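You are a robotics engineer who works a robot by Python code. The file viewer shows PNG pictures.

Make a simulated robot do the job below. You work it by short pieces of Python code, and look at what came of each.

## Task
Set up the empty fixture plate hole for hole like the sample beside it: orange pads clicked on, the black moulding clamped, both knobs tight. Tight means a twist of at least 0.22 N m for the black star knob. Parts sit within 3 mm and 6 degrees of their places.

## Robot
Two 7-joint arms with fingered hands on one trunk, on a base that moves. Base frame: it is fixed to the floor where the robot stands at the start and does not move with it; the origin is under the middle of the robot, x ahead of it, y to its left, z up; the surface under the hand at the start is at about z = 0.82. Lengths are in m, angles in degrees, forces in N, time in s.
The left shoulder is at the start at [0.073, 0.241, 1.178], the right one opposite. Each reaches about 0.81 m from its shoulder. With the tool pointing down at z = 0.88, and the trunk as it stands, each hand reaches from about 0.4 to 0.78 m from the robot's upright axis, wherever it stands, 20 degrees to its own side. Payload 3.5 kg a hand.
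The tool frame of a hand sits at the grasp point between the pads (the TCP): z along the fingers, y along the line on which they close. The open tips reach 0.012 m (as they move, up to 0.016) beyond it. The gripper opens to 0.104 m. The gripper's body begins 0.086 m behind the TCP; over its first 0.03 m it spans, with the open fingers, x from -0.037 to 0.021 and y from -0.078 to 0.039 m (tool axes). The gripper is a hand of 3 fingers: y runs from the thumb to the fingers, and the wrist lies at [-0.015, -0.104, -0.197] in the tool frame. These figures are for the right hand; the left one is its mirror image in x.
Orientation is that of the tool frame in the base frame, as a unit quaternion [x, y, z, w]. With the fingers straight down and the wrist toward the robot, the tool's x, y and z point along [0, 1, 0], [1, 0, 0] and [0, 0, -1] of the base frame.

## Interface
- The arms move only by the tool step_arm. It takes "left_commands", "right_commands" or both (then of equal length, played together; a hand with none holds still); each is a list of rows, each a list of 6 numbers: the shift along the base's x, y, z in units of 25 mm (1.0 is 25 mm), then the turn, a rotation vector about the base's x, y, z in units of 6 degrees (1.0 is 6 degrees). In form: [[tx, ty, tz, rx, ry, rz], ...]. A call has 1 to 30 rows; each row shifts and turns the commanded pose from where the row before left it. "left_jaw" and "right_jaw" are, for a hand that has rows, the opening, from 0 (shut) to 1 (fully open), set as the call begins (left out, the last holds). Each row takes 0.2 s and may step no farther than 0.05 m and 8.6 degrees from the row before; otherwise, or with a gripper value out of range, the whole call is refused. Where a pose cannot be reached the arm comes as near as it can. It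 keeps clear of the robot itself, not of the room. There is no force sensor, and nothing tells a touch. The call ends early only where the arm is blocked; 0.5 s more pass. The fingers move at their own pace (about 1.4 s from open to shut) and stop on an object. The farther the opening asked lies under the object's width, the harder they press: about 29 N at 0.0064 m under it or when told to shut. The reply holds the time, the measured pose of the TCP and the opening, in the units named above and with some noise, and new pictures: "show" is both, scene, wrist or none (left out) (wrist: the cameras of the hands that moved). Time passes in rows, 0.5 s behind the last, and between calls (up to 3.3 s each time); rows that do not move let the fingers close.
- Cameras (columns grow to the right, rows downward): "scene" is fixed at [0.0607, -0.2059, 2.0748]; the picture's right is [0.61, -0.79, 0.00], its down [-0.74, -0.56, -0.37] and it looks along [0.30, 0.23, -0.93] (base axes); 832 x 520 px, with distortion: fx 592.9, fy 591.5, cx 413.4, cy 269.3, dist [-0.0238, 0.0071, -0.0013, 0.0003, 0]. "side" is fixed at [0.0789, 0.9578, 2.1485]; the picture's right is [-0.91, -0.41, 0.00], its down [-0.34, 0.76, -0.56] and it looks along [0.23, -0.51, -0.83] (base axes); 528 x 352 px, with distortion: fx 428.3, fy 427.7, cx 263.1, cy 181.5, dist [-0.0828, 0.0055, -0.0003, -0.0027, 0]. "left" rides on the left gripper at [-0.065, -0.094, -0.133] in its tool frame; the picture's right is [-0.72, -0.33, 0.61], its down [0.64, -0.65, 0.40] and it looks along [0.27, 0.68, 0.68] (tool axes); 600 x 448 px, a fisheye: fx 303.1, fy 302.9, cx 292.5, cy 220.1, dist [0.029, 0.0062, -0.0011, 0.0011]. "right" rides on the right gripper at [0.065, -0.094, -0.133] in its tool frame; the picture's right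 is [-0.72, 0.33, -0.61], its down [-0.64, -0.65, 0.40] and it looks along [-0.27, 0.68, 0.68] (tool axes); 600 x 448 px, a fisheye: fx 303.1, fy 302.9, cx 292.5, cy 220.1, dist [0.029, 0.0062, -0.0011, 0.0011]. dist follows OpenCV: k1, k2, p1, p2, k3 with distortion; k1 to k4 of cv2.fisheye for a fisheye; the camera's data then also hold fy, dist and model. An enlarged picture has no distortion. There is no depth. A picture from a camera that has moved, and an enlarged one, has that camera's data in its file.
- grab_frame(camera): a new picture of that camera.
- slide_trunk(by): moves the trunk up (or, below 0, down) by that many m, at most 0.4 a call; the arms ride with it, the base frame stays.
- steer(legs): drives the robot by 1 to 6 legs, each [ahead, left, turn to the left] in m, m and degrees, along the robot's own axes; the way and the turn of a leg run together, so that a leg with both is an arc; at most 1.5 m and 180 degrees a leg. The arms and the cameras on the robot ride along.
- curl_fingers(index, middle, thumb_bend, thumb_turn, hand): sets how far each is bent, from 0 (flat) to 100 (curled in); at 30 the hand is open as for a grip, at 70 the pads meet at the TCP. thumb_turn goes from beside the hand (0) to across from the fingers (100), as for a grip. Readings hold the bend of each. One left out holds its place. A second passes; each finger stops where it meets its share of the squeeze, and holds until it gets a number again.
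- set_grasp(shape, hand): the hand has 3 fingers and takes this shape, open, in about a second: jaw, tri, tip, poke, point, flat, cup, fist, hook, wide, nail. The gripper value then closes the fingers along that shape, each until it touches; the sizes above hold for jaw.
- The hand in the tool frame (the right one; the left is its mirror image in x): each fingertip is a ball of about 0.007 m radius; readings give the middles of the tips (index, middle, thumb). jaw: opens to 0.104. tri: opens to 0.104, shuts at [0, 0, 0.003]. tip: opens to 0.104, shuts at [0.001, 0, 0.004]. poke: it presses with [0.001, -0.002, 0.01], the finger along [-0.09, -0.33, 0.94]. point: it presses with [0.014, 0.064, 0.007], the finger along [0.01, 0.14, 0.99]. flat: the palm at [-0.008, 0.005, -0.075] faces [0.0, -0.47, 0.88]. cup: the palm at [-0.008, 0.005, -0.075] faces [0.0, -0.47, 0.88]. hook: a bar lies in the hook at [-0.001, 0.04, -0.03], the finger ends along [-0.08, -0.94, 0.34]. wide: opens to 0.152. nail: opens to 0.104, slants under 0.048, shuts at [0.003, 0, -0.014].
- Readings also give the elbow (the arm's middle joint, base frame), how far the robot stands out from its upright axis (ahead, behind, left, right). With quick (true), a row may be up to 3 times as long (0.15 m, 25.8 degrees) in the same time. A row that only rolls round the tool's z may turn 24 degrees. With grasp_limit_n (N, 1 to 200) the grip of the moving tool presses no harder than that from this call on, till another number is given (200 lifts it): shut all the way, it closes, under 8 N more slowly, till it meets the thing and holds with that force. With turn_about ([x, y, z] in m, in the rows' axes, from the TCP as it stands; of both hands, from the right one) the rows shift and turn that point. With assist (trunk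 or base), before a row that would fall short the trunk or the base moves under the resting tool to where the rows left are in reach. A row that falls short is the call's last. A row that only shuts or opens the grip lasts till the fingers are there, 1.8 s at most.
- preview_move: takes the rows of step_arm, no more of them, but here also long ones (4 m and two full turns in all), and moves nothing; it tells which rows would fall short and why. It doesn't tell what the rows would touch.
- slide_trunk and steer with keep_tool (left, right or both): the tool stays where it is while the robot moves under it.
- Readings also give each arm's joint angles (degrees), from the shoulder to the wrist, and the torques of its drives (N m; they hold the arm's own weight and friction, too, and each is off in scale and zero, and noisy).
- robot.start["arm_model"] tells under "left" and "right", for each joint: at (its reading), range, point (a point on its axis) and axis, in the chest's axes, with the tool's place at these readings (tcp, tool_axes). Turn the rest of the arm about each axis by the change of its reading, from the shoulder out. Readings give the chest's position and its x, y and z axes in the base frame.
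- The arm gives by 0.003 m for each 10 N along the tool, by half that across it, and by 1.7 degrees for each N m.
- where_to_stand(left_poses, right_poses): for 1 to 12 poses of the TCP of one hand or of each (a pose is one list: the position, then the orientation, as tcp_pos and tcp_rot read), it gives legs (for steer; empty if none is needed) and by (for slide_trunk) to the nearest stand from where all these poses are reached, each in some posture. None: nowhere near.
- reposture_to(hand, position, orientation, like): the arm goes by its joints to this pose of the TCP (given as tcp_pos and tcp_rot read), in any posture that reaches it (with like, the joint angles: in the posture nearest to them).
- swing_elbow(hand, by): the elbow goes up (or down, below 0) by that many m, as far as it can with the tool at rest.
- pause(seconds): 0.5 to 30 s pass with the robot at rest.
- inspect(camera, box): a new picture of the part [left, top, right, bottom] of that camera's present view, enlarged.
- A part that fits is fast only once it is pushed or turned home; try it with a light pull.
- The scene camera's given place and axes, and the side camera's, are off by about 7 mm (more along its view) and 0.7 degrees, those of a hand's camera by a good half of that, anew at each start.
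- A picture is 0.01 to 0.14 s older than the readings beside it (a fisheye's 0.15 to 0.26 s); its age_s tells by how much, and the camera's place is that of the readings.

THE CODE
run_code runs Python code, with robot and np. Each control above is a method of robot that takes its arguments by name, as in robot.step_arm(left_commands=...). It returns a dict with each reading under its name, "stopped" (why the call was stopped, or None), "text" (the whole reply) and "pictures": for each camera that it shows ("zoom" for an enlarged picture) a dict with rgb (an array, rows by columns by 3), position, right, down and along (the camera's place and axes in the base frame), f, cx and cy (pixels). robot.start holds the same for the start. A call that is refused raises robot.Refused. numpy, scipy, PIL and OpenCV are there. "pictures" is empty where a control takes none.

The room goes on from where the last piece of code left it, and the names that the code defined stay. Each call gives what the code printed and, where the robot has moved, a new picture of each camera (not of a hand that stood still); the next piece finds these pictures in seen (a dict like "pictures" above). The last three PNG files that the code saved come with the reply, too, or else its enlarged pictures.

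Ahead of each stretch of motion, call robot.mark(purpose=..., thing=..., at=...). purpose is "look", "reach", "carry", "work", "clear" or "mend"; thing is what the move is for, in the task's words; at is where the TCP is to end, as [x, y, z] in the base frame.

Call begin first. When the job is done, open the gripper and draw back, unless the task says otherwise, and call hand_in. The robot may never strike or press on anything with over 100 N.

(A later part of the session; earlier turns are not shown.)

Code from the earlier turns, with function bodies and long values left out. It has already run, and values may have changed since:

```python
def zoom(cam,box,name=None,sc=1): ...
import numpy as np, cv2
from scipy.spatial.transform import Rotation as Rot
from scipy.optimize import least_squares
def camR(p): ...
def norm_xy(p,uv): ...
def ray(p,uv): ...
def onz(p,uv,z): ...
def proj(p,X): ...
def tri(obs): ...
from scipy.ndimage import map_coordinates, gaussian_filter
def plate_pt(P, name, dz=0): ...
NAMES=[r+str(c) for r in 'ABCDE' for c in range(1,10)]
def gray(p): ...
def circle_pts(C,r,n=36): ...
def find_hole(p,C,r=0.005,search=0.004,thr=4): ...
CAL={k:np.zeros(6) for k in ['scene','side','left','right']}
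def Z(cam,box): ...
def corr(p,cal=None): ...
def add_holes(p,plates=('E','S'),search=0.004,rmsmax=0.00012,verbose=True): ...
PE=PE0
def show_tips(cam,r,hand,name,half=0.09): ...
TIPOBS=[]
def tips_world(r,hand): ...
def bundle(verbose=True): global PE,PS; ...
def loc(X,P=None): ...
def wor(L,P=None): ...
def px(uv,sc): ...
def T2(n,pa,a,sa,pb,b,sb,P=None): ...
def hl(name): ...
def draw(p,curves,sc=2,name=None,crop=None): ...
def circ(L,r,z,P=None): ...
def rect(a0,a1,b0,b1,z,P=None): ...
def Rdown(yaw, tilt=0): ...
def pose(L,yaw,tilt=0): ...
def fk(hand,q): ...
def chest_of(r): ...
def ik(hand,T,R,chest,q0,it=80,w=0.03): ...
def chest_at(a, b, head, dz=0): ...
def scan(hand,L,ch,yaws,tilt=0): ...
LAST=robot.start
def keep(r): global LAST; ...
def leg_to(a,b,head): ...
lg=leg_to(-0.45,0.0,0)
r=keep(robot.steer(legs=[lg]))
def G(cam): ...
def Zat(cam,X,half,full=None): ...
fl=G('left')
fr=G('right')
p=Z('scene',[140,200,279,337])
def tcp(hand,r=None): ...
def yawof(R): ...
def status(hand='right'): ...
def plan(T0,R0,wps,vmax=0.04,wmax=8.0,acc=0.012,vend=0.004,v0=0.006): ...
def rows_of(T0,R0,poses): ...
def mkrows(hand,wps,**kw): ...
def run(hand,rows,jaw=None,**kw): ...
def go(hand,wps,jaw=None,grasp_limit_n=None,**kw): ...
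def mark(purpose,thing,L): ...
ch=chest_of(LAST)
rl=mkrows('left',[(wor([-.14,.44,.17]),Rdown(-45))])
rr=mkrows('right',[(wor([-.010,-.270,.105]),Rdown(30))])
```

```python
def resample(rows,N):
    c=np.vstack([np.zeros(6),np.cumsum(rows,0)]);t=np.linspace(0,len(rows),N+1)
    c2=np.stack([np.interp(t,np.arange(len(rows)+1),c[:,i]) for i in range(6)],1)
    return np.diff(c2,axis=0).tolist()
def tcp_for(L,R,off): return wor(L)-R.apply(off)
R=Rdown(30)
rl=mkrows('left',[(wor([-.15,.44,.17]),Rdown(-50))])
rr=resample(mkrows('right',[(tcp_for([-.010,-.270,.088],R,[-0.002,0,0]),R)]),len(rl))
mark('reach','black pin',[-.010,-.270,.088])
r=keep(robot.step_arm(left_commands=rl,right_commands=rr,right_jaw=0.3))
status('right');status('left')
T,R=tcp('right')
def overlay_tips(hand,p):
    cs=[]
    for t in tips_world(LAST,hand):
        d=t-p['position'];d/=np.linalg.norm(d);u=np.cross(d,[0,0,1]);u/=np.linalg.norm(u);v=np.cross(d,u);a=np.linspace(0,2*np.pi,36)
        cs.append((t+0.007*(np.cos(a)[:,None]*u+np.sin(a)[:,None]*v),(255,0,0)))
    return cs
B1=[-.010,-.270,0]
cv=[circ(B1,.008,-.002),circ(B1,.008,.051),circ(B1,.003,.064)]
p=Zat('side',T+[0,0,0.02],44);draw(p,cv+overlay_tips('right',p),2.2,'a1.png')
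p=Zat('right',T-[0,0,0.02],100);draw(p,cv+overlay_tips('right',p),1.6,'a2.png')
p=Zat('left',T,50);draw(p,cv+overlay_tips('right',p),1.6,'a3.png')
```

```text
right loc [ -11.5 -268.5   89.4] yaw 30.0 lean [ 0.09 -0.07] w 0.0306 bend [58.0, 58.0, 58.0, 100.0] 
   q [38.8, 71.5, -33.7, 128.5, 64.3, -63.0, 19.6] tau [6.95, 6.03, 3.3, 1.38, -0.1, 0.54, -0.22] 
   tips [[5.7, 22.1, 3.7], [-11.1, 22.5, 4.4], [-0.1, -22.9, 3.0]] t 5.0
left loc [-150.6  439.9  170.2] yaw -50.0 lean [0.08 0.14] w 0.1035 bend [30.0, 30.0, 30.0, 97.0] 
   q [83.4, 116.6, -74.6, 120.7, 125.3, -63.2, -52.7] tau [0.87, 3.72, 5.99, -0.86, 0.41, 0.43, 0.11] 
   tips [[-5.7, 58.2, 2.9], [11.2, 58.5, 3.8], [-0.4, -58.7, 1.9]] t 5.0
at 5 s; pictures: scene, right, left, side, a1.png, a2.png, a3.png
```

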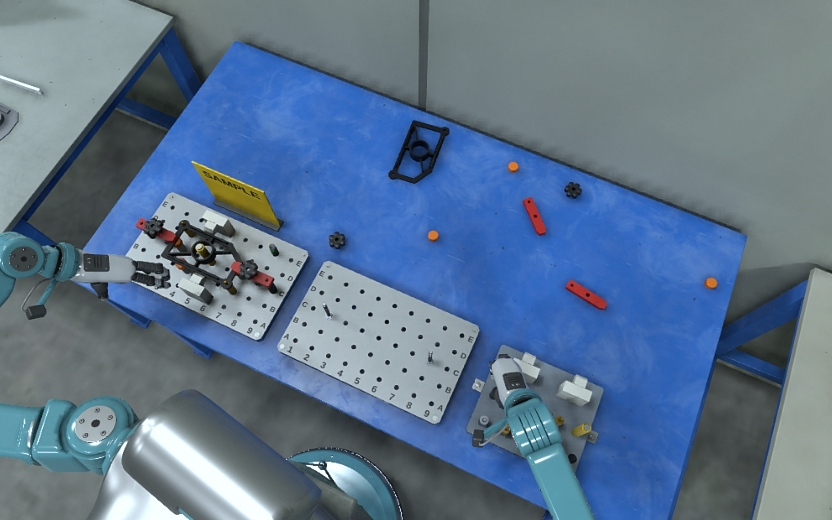

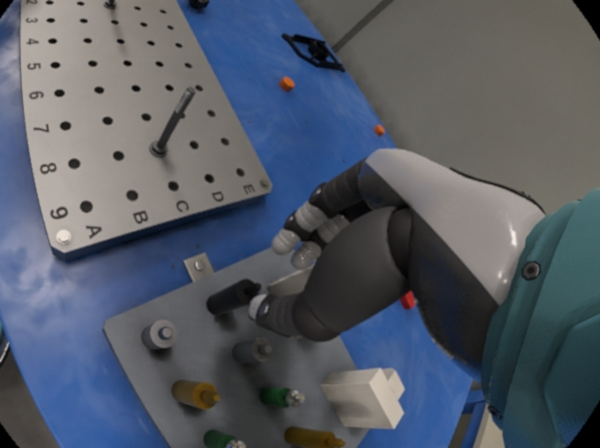

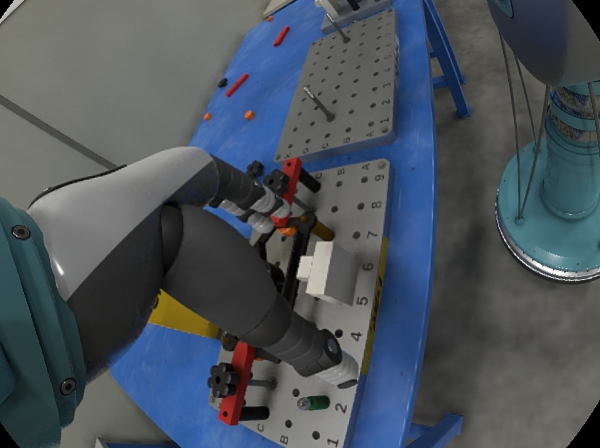

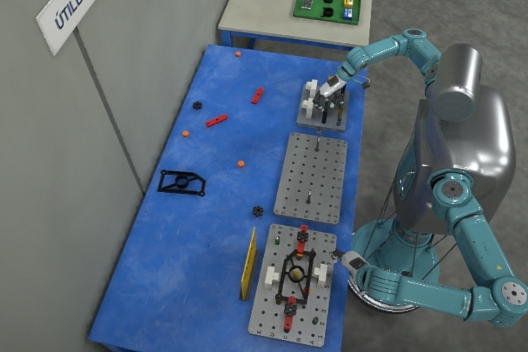

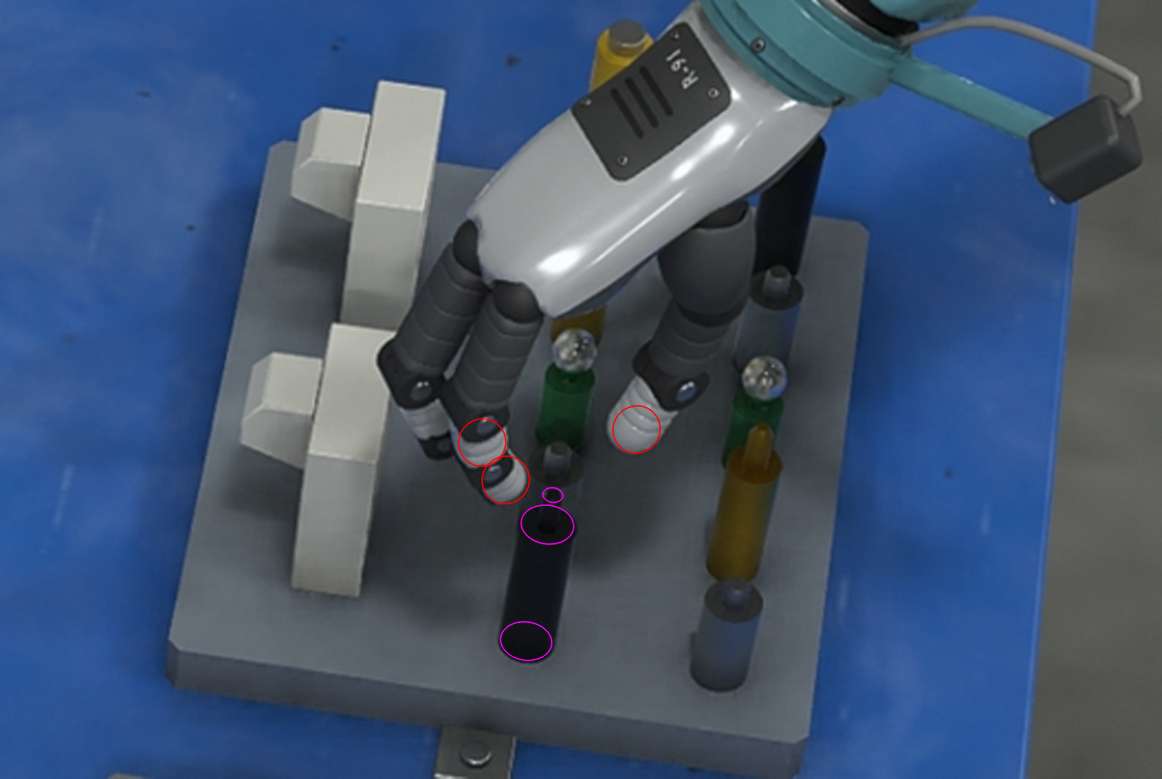

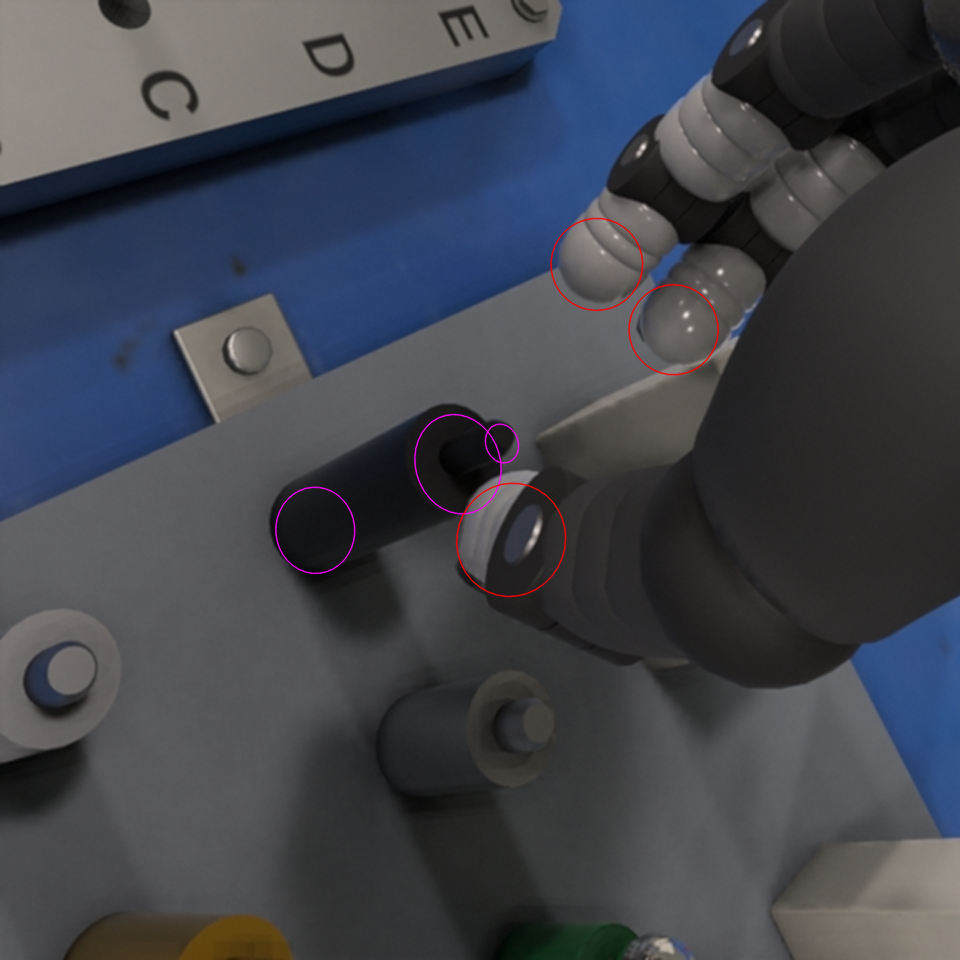

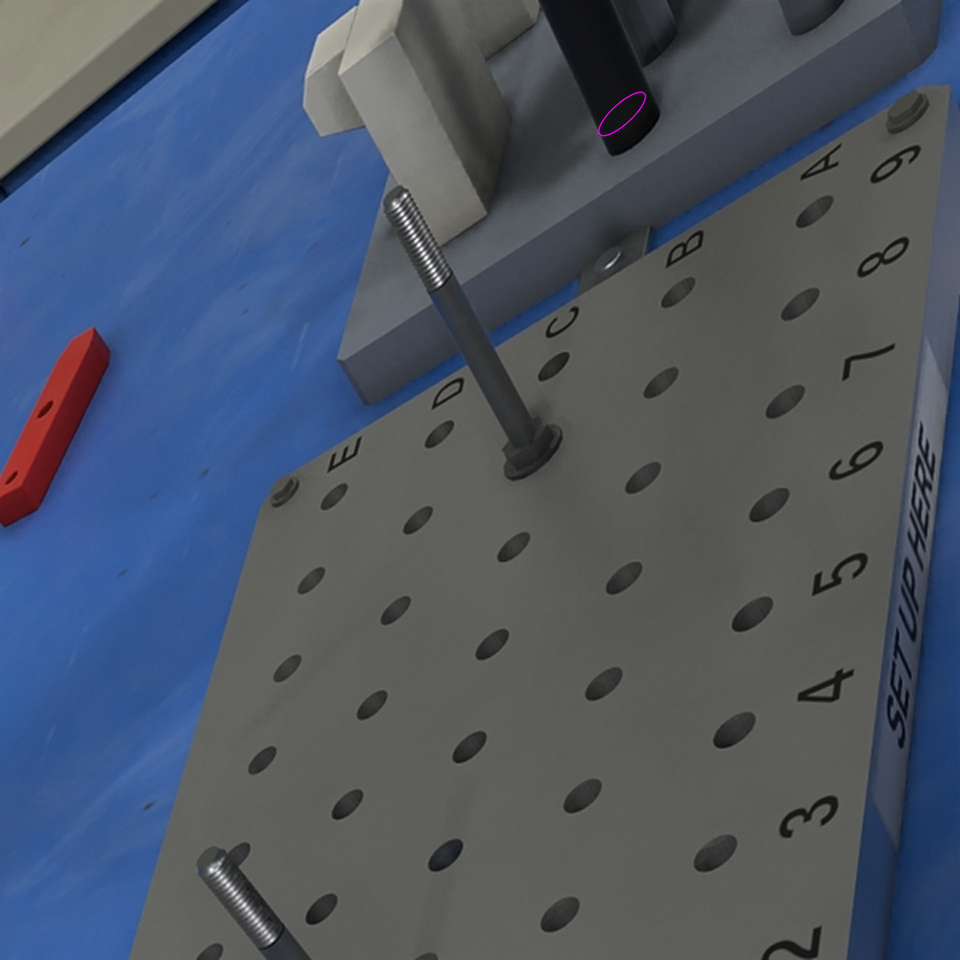

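```python
fl=G('left');fr=G('right')
for n in ['B3','C7']:
    add_holes(Zat('left',wor(hl(n)),50,fl),plates=('E',),search=0.006,rmsmax=0.00025)
for n in ['B8','D8','B5','C3']:
    add_holes(Zat('right',wor(hl(n)),55,fr),plates=('E',),search=0.005,rmsmax=0.00015)
pr=Zat('right',T-[0,0,0.02],100,fr)
tr=tips_world(LAST,'right')
for uv,X in [((600,259),tr[0]),((679,323),tr[1])]:
    TIPOBS.append(dict(cam='right',pos=np.array(pr['position']),R=camR(pr),n=norm_xy(pr,px(uv,1.6))[0],X=X,sig=0.0008))
bundle()
ps_=Zat('side',T+[0,0,0.02],44)
RACK={'black1':(-.010,-.270),'grey1':(-.010,-.315),'green1':(-.010,-.360),'gold1':(-.010,-.405),'yellow':(-.010,-.450),'grey2':(-.070,-.270),'gold2':(-.070,-.315),'green2':(-.070,-.360),'grey3':(-.070,-.405),'black2':(-.070,-.450)}
HS={'black':.053,'grey':.032,'green':.029,'gold':.045,'yellow':.087}
RAD={'black':.00875,'grey':.00875,'green':.0075,'gold':.008,'yellow':.009}
kind=lambda n:n.rstrip('123')
ZR=-0.002
def rack_curves():
    cv=[]
    for n,(a,b) in RACK.items():
        cv+=[circ([a,b,0],RAD[kind(n)],ZR),circ([a,b,0],RAD[kind(n)],ZR+HS[kind(n)])]
    return cv
p=Zat('right',wor([-.05,-.30,.02]),85,fr);draw(p,rack_curves(),2,'a1.png')
p=Zat('left',wor([0,-.12,.04]),50,fl);draw(p,rack_curves()+[circ(hl('C8'),.004,z) for z in(0,.06,.08)]+[circ(hl(n),.0052,0) for n in NAMES],2,'a2.png')
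p=Zat('scene',wor([0,0.41,.04]),80);draw(p,[],1.5,'a3.png')
```

```text
left [('EA1', [-4.9, 3.1]), ('EB1', [-5.3, 3.1]), ('EB3', [-5.8, 4.5]), ('EC1', [-5.7, 3.1])]
left []
right [('EA8', [-0.2, 1.7]), ('EA9', [-0.2, 1.6]), ('EB7', [-0.1, 2.0]), ('EB8', [-0.1, 1.8]), ('EB9', [-0.1, 1.6]), ('EC6', [-0.0, 2.3]), ('EC7', [-0.0, 2.1]), ('ED6', [0.1, 2.4])]
right [('EC9', [0.1, 1.6]), ('ED8', [0.2, 1.8]), ('ED9', [0.2, 1.6]), ('EE7', [0.4, 2.1]), ('EE8', [0.3, 1.9]), ('EE9', [0.3, 1.7])]
right [('EA3', [-0.5, 3.2]), ('EA4', [-0.5, 2.8]), ('EA5', [-0.4, 2.5]), ('EA6', [-0.3, 2.2]), ('EA7', [-0.3, 1.9]), ('EB2', [-0.4, 3.7]), ('EB3', [-0.3, 3.3]), ('EB4', [-0.2, 2.9]), ('EB5', [-0.2, 2.6]), ('EB6', [-0.1, 2.3]), ('EB7', [-0.1, 2.0]), ('EC1', [-0.2, 4.2]), ('EC3', [-0.1, 3.4]), ('EC4', [-0.0, 3.0]), ('EC5', [0.0, 2.6]), ('EC6', [0.0, 2.4]), ('ED1', [0.1, 4.4]), ('ED2', [0.1, 3.8]), ('ED3', [0.1, 3.5]), ('EE1', [0.4, 4.4])]
right [('EA5', [-0.4, 2.5]), ('EA6', [-0.3, 2.2]), ('EB2', [-0.4, 3.7]), ('EB3', [-0.3, 3.2]), ('EB4', [-0.3, 2.9]), ('EB5', [-0.2, 2.5]), ('EB6', [-0.2, 2.3]), ('EC1', [-0.2, 4.2]), ('EC3', [-0.1, 3.4]), ('EC4', [-0.1, 3.0]), ('EC5', [-0.0, 2.6]), ('EC6', [0.0, 2.3]), ('ED1', [0.0, 4.3]), ('ED2', [0.1, 3.8]), ('ED3', [0.1, 3.4]), ('ED4', [0.1, 3.1]), ('ED5', [0.2, 2.7]), ('EE1', [0.3, 4.4]), ('EE2', [0.3, 3.9]), ('EE3', [0.3, 3.5])]
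scene [-5.29  9.38 -6.04] [-0.07 -0.03  0.12] sd [0.8 0.9 0.8]
side [-1.23 -1.81 -2.07] [-0.15  0.4   0.17] sd [1.3 0.6 0.8]
left [-0.78  0.79 -1.71] [ 0.44 -0.16 -0.47] sd [0.7 0.5 0.7]
right [ 3.55  0.74 -4.67] [-0.26  0.01  0.19] sd [0.5 0.5 0.8]
PE [0.2692 0.0555 0.8402 0.2176] 12.467082809981523 sd [0.4774 0.452  0.7353 0.9976] PS [0.1787 0.4656 0.8402 0.2175] 12.46004382866507
rms mm 0.061831840534280307 n 332
   left [0.3777 0.0337 1.1937] [0.45 0.43 0.21] [-0.05  0.03 -0.  ]
   left [0.1889 0.0752 1.1931] [-0.   -0.07 -0.15] [-0.06  0.06  0.05]
   right [ 0.2784 -0.1601  1.113 ] [ 0.07 -0.28 -0.22] [ 0.05 -0.03  0.05]
   left [-0.0857  0.459   1.1414] [-0.46 -0.33 -0.07] [ 0.18 -0.11 -0.07]
   right [ 0.2035 -0.2246  1.0622] [0.01 0.15 0.19] [-0.04  0.03 -0.04]
at 5 s; pictures: a1.png, a2.png, a3.png
```

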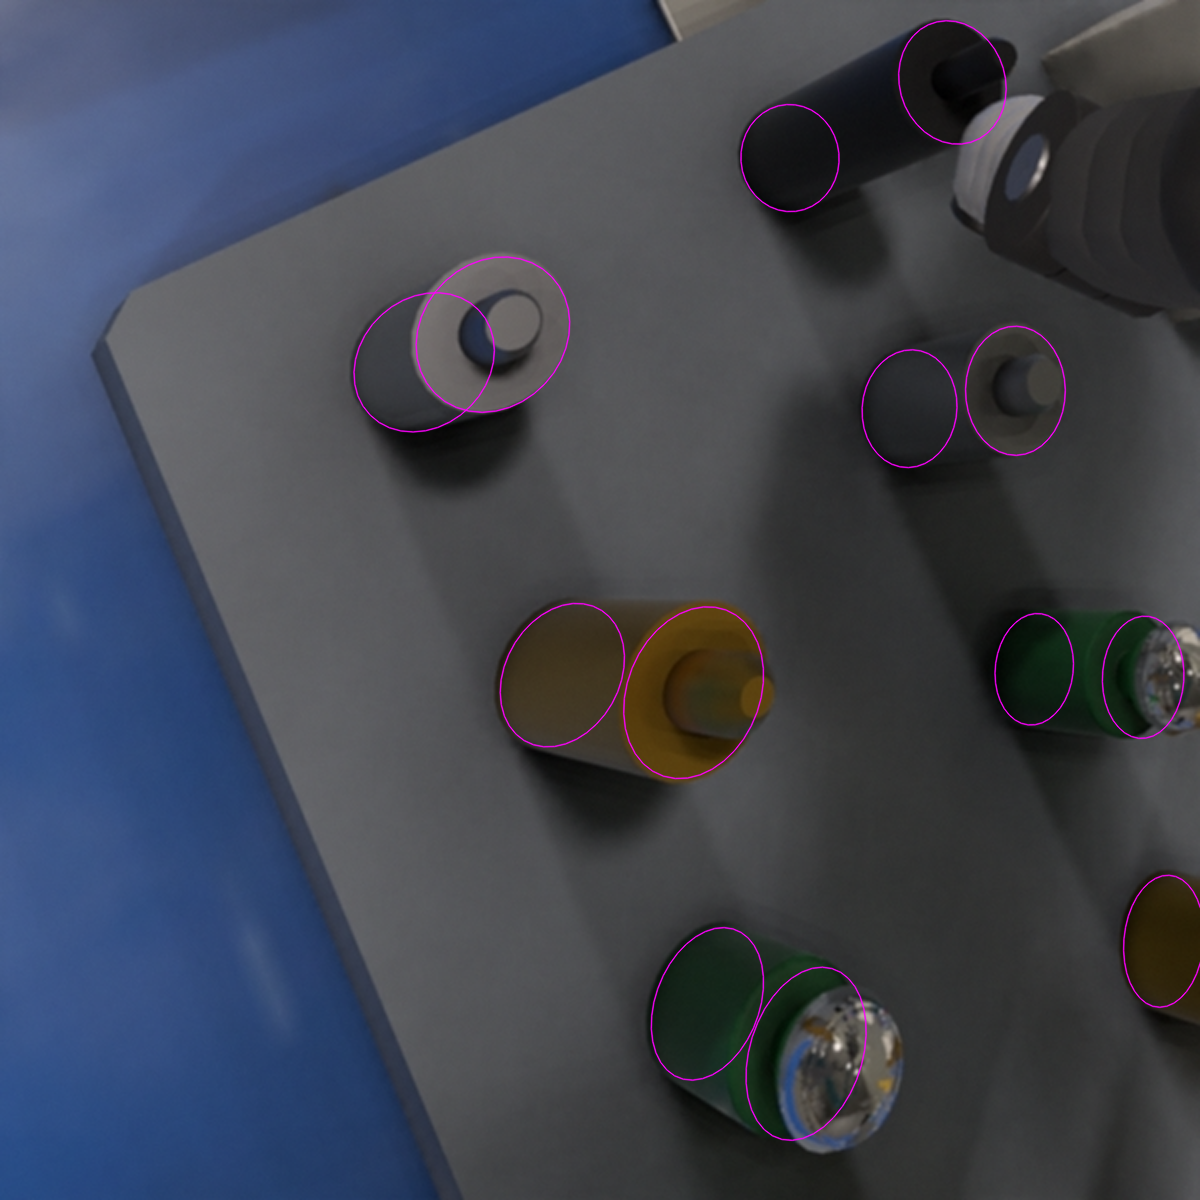

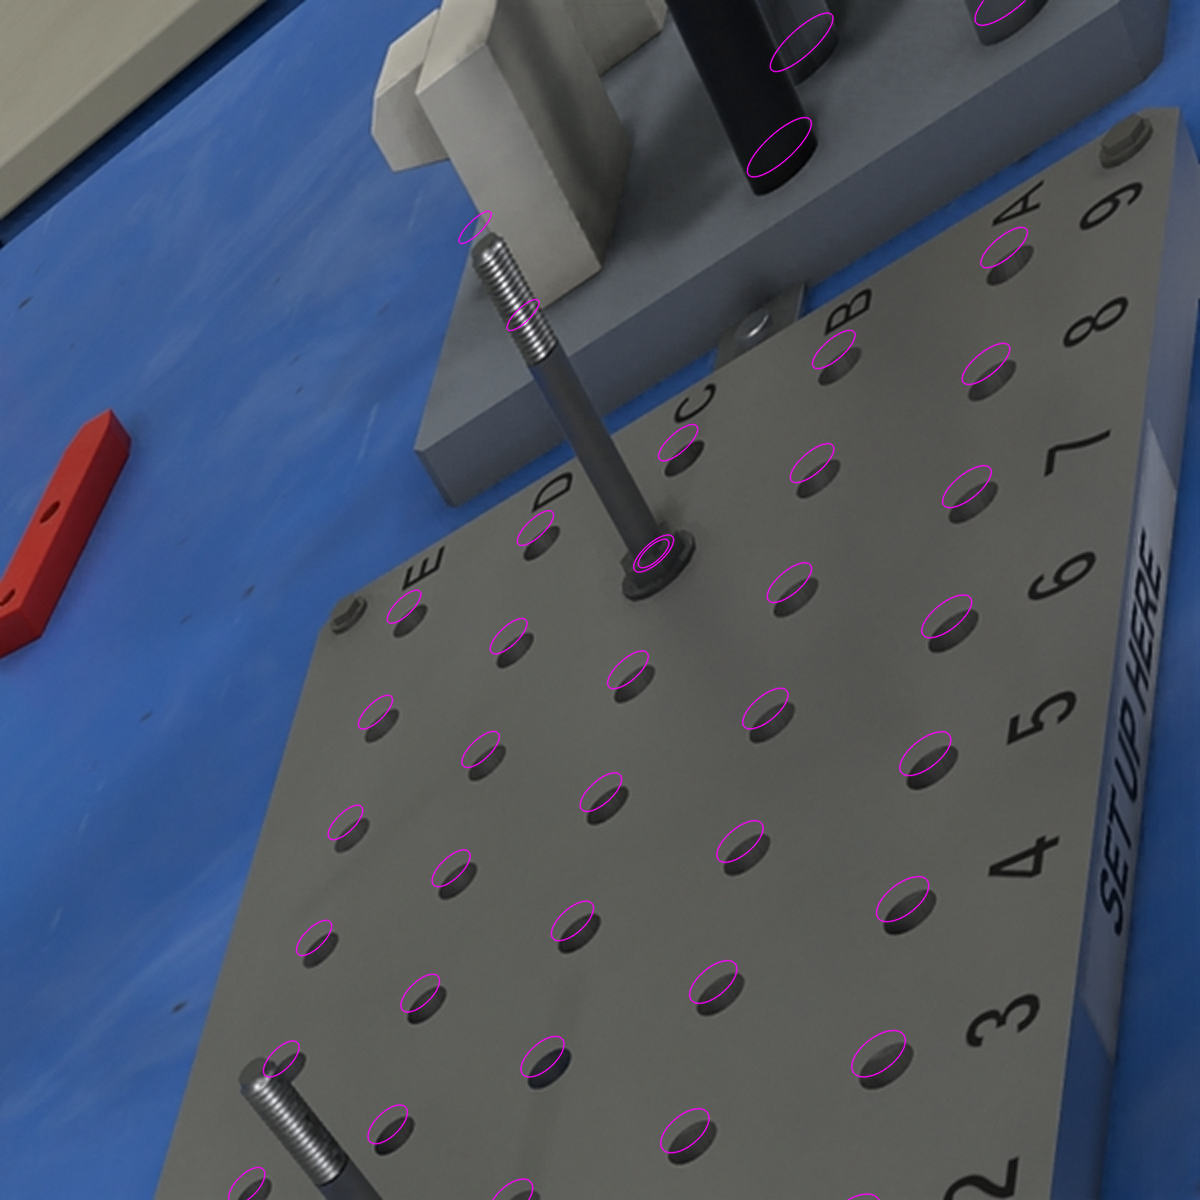

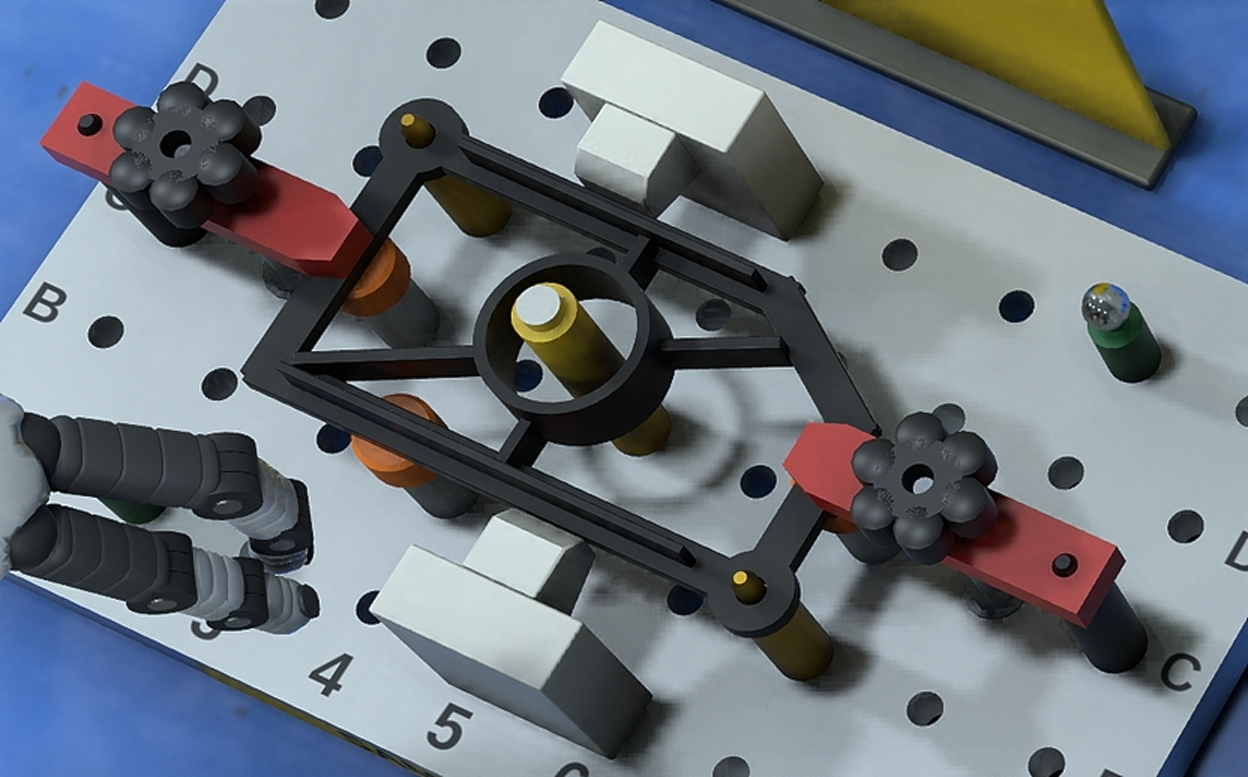

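```python
T,R=tcp('right')
for n,a,b in [('idxDIP',(495,472),(640,150)),('idxPIP',(483,428),(748,38)),('thIP',(686,390),(522,533))]:
    X,res=tri([(corr(ps_),px(a,2.2)),(corr(pr),px(b,1.6))]);print(n,(R.inv().apply(X-T)*1000).round(1),res*1000)
# capsules of the right hand (tool frame) at an opening w
def hand_caps(w=0.031):
    d=(w-0.031)/2
    def fing(tip,dip,pip,mcp): return [(tip,dip,.0075),(dip,pip,.0095),(pip,mcp,.0105)]
    c=fing([.0057,.022+d,.0037],[.008,.033+.8*d,-.011],[.0115,.041+.5*d,-.034],[.017,.022,-.075])
    c+=fing([-.011,.0225+d,.0044],[-.012,.035+.8*d,-.010],[-.0135,.047+.5*d,-.036],[-.016,.028,-.082])
    c+=[([0,-.023-d,.003],[0,-.031-.8*d,-.020],.0085),([0,-.031-.8*d,-.020],[0,-.033-.5*d,-.045],.011),([0,-.033-.5*d,-.055],[0,-.033,-.085],.015)]
    c+=[([-.014,.02,-.092],[-.02,-.07,-.15],.018),([.012,.015,-.088],[.0,-.07,-.15],.018),([.065,-.094,-.14],[.065,-.094,-.145],.02)]
    return [(np.array(a),np.array(b),r) for a,b,r in c]
def hand_pts(T,R,w):
    P=[];rr=[]
    for a,b,r in hand_caps(w):
        for u in np.linspace(0,1,6):P.append(a+(b-a)*u);rr.append(r)
    return T+R.apply(P),np.array(rr)
def spheres(p,P,rr,col=(0,255,0)):
    cs=[]
    for t,r in zip(P,rr):
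        d=t-p['position'];d/=np.linalg.norm(d);u=np.cross(d,[0,0,1]);u/=np.linalg.norm(u);v=np.cross(d,u);a=np.linspace(0,2*np.pi,24)
        cs.append((t+r*(np.cos(a)[:,None]*u+np.sin(a)[:,None]*v),col))
    return cs
P,rr=hand_pts(T,R,0.031)
draw(ps_,spheres(ps_,P,rr),2.2,'a1.png')
p=Zat('scene',T+[0,0,0.04],70);draw(p,spheres(p,P,rr),1.4,'a2.png')
def localize(pics,cal0=None,coarse=0.0,rmsmax=0.0002,verbose=True,prior=(0.001,0.003)):
    cam=pics[0]['cam'];c0=(CAL[cam] if cal0 is None else cal0).copy();c=c0.copy()
    C=np.array([wor(hl(n)) for n in NAMES])
    if coarse:
        best=None;ring=np.concatenate([circle_pts(x,0.0035,8) for x in C])
        for i in np.arange(-coarse,coarse+1e-9,0.001):
            for j in np.arange(-coarse,coarse+1e-9,0.001):
                s=[];cc=c0+[0,0,0,i,j,0]
                for p in pics:
                    uv=proj(corr(p,{cam:cc}),ring);g=gray(p);m=(uv.min(1)>0)&(uv[:,0]<g.shape[1]-1)&(uv[:,1]<g.shape[0]-1)
                    if '_h' not in p:p['_h']=g-gaussian_filter(g,15)
                    s.append(p['_h'][uv[m,1].astype(int),uv[m,0].astype(int)].sum())
                if best is None or sum(s)<best[0]:best=(sum(s),cc)
        c=best[1]
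    obs=[]
    for p in pics:
        q=corr(p,{cam:c});gray(p);q['_g']=p['_g']
        for n,x in zip(NAMES,C):
            h=find_hole(q,x,r=0.0052,search=0.003)
            if h and h['rms']<rmsmax and h['con']>8 and abs(h['r']-0.0052)<0.0003: obs.append((x,np.r_[norm_xy(p,h['uv'])[0],1],n))
    if not obs:
        print(cam,'no holes');return c0
    X=np.array([o[0] for o in obs]);d=np.array([o[1] for o in obs]);d/=np.linalg.norm(d,axis=1)[:,None]
    Xc=(X-pics[0]['position'])@camR(pics[0])
    f=lambda c:np.r_[(np.cross(Rot.from_rotvec(c[3:]).inv().apply(Xc-c[:3]),d)/0.00006).ravel(),(c-c0)/([prior[0]]*3+[prior[1]]*3)]
    o=least_squares(f,c,x_scale=0.001,loss='soft_l1',f_scale=2)
    if verbose:print(cam,'holes',len(obs),'rms mm %.3f'%(np.sqrt(np.mean(o.fun[:-6]**2)*3)*0.06),'dcal',((o.x-CAL[cam])[:3]*1000).round(2),np.degrees((o.x-CAL[cam])[3:]).round(2))
    return o.x
pl=[Zat('left',wor(hl(n)),50,fl) for n in ['B3','C7']]
CL=localize(pl,coarse=0.012,rmsmax=0.0003,prior=(0.003,0.01))
CL=localize(pl,CL,rmsmax=0.0003,prior=(0.003,0.01))
def withcal(p,c):
    q=corr(p,{p['cam']:c});q['cam']='none';return q
CAL['none']=np.zeros(6)
draw(withcal(pl[1],CL),rack_curves()+[circ(hl('C8'),.004,z) for z in(0,.054,.078)]+[circ(hl(n),.0052,0) for n in NAMES],2,'a3.png');
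```

```text
idxDIP [ 13.9  31.2 -10.9] [0.0999 0.0999]
idxPIP [ 15.9  38.8 -34. ] [0.1025 0.1025]
thIP [  7.8 -32.4 -17.4] [0.674 0.674]
left holes 59 rms mm 0.034 dcal [-1.74  0.4   0.38] [ 0.26  0.06 -0.11]
left holes 59 rms mm 0.033 dcal [-1.75  0.41  0.39] [ 0.26  0.06 -0.11]
at 5 s; pictures: a1.png, a2.png, a3.png
```

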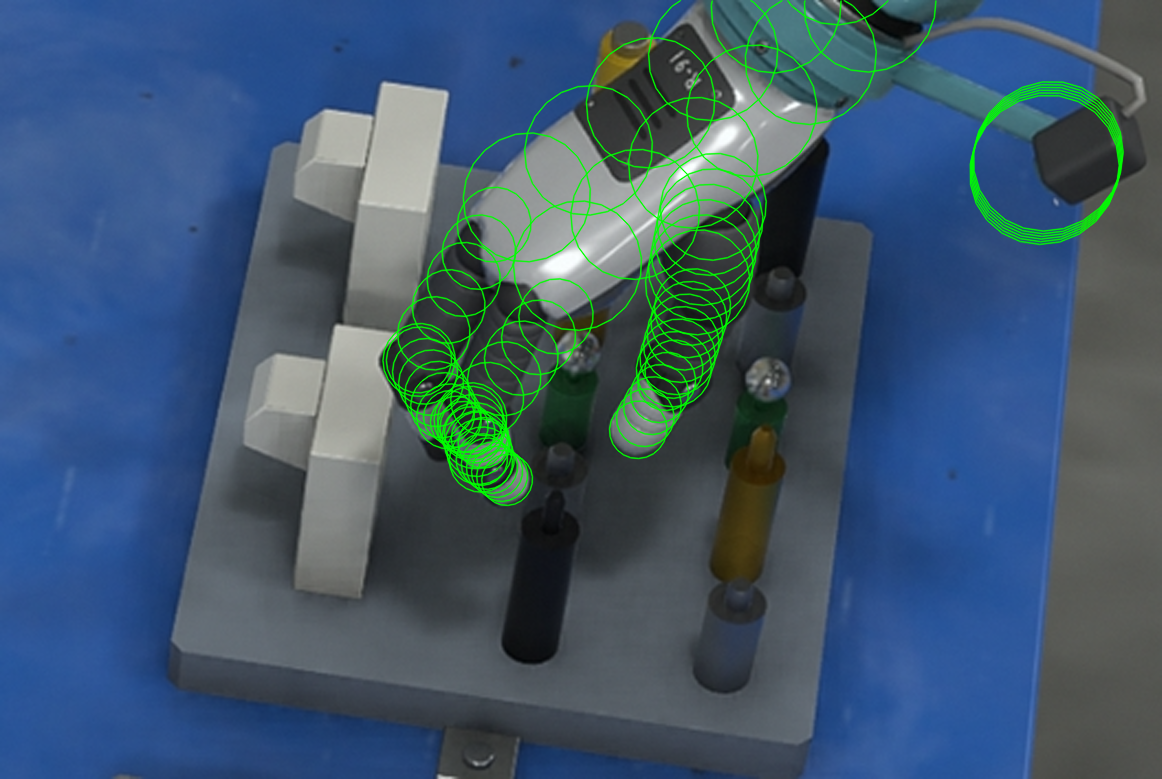

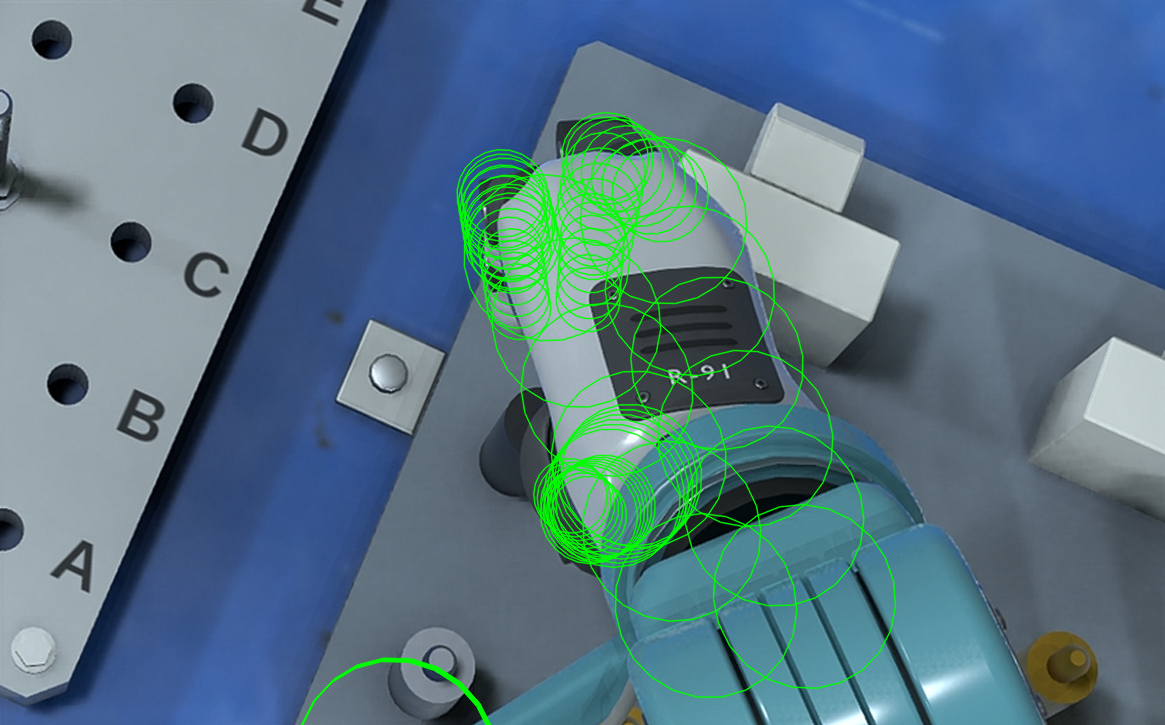

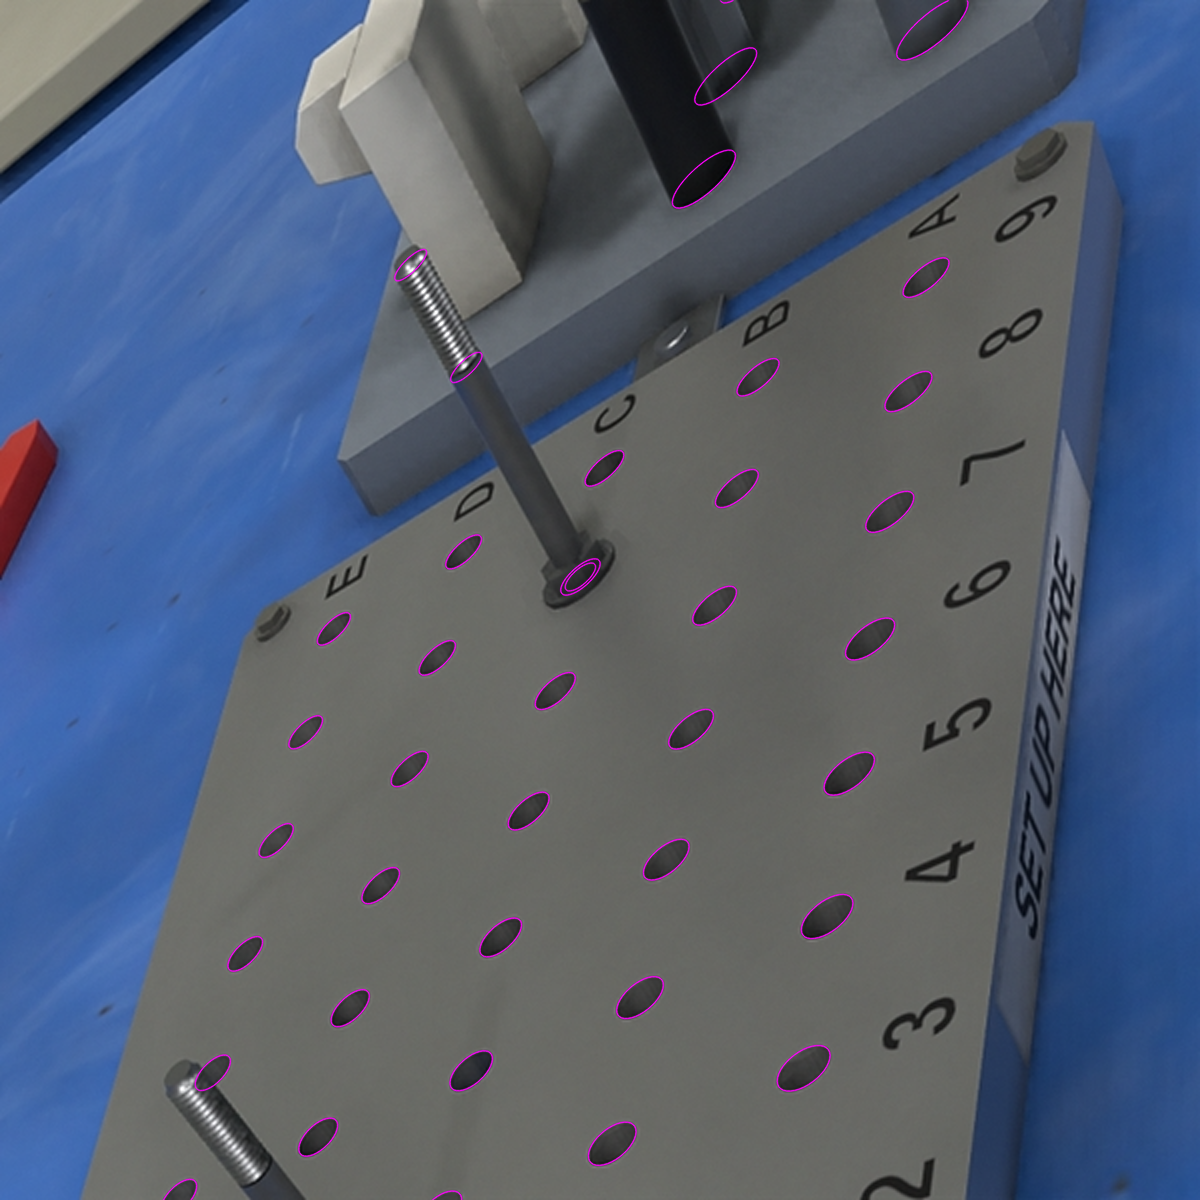

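```python
def hand_caps(w=0.031):
    d=(w-0.031)/2
    def fing(tip,dip,pip,mcp): return [(tip,dip,.0075),(dip,pip,.0095),(pip,mcp,.0105)]
    c=fing([.0057,.022+d,.0037],[.007,.031+.8*d,-.011],[.009,.039+.5*d,-.034],[.013,.022,-.075])
    c+=fing([-.011,.0225+d,.0044],[-.012,.037+.8*d,-.010],[-.0135,.048+.5*d,-.036],[-.016,.028,-.082])
    c+=[([0,-.023-d,.003],[0,-.033-.8*d,-.018],.009),([0,-.033-.8*d,-.018],[0,-.033-.5*d,-.045],.011),([0,-.033-.5*d,-.055],[0,-.033,-.085],.015)]
    c+=[([-.014,.02,-.092],[-.02,-.07,-.15],.018),([.012,.015,-.088],[.0,-.07,-.15],.018),([.07,-.1,-.14],[.07,-.1,-.145],.022)]
    return [(np.array(a),np.array(b),r) for a,b,r in c]
RAD.update(black=.009,grey=.009,green=.008,gold=.0085,yellow=.009)
HT={'black':.066,'grey':.039,'green':.045,'gold':.062,'yellow':.09}
OBST={}
def set_pin(n,a,b,z0): OBST[n]=[('cyl',a,b,RAD[kind(n)],z0+HS[kind(n)]),('cyl',a,b,.007 if kind(n)=='green' else .004,z0+HT[kind(n)])]
def set_blk(n,a,b,z0,sg): OBST[n]=[('box',a,b,.0105,.0275,z0+.062),('box',a+sg*.0215,b,.011,.012,z0+.062)]
for n,(a,b) in RACK.items():set_pin(n,a,b,ZR)
set_blk('blk1',.055,-.305,ZR,1);set_blk('blk2',.055,-.415,ZR,1)
OBST['studC2']=[('cyl',0,.12,.004,.081)];OBST['studC8']=[('cyl',0,-.12,.004,.081)]
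def clear_pts(Pw,rr,skip=()):
    L=loc(Pw);best=(1,None)
    for n,obs in OBST.items():
        if n in skip:continue
        for o in obs:
            if o[0]=='cyl':dh=np.maximum(np.hypot(L[:,0]-o[1],L[:,1]-o[2])-o[3],0);dz=np.maximum(L[:,2]-o[4],0)
            else:dh=np.hypot(np.maximum(np.abs(L[:,0]-o[1])-o[3],0),np.maximum(np.abs(L[:,1]-o[2])-o[4],0));dz=np.maximum(L[:,2]-o[5],0)
            d=(np.hypot(dh,dz)-rr).min()
            if d<best[0]:best=(d,n)
    return best
def clearance(T,R,w,skip=()): return clear_pts(*hand_pts(T,R,w),skip)
OFF=np.array([-0.0023,0.0009,0])
R=Rdown(30);Tg=tcp_for([-.010,-.270,.042],R,OFF)
print(clearance(Tg,R,.031,['black1']))
mark('reach','black pin',[-.010,-.270,.042])
go('right',[(Tg,R)]);status()
r=run('right',[[0]*6],jaw=0.0);status()
def pin_curves(B,ax,k,shank=None):
    ax=np.array(ax,float);ax/=np.linalg.norm(ax);u=np.cross([0,1,0],ax);u/=np.linalg.norm(u);v=np.cross(ax,u);a=np.linspace(0,2*np.pi,48,endpoint=False);D=np.cos(a)[:,None]*u+np.sin(a)[:,None]*v
    cs=[B+RAD[k]*D,B+RAD[k]*D+ax*HS[k]]
    if shank: cs+=[B+r*D+ax*z for r,z in shank]
    return cs
T,R=tcp('right');B=wor([-.010,-.270,ZR])
p=Zat('right',T-[0,0,0.02],70);draw(p,pin_curves(B,[0,0,1],'black')+overlay_tips('right',p),1.6,'a1.png')
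p=Zat('side',T,44);draw(p,pin_curves(B,[0,0,1],'black')+overlay_tips('right',p),2,'a2.png');
```

```text
(np.float64(0.01425141953881706), 'blk1')
right loc [ -11.5 -268.9   43.1] yaw 30.0 lean [0.16 0.02] w 0.0306 bend [58.0, 58.0, 58.0, 100.0] 
   q [33.0, 70.0, -36.5, 126.3, 57.4, -57.1, 19.6] tau [7.39, 6.94, 3.24, 2.14, -0.04, 0.44, -0.15] 
   tips [[5.7, 22.1, 3.7], [-11.1, 22.5, 4.4], [-0.1, -22.9, 3.0]] t 6.2
right loc [ -11.2 -269.    43.1] yaw 30.0 lean [0.16 0.02] w 0.0128 bend [66.0, 67.0, 63.0, 100.0] 
   q [33.0, 70.0, -36.5, 126.3, 57.4, -57.1, 19.5] tau [6.41, 7.3, 3.38, 1.84, 0.03, 0.35, -0.2] 
   tips [[6.2, 11.9, 4.3], [-11.6, 10.4, 4.5], [-0.5, -16.5, 3.0]] t 7.5
at 7 s; pictures: scene, right, side, a1.png, a2.png
```

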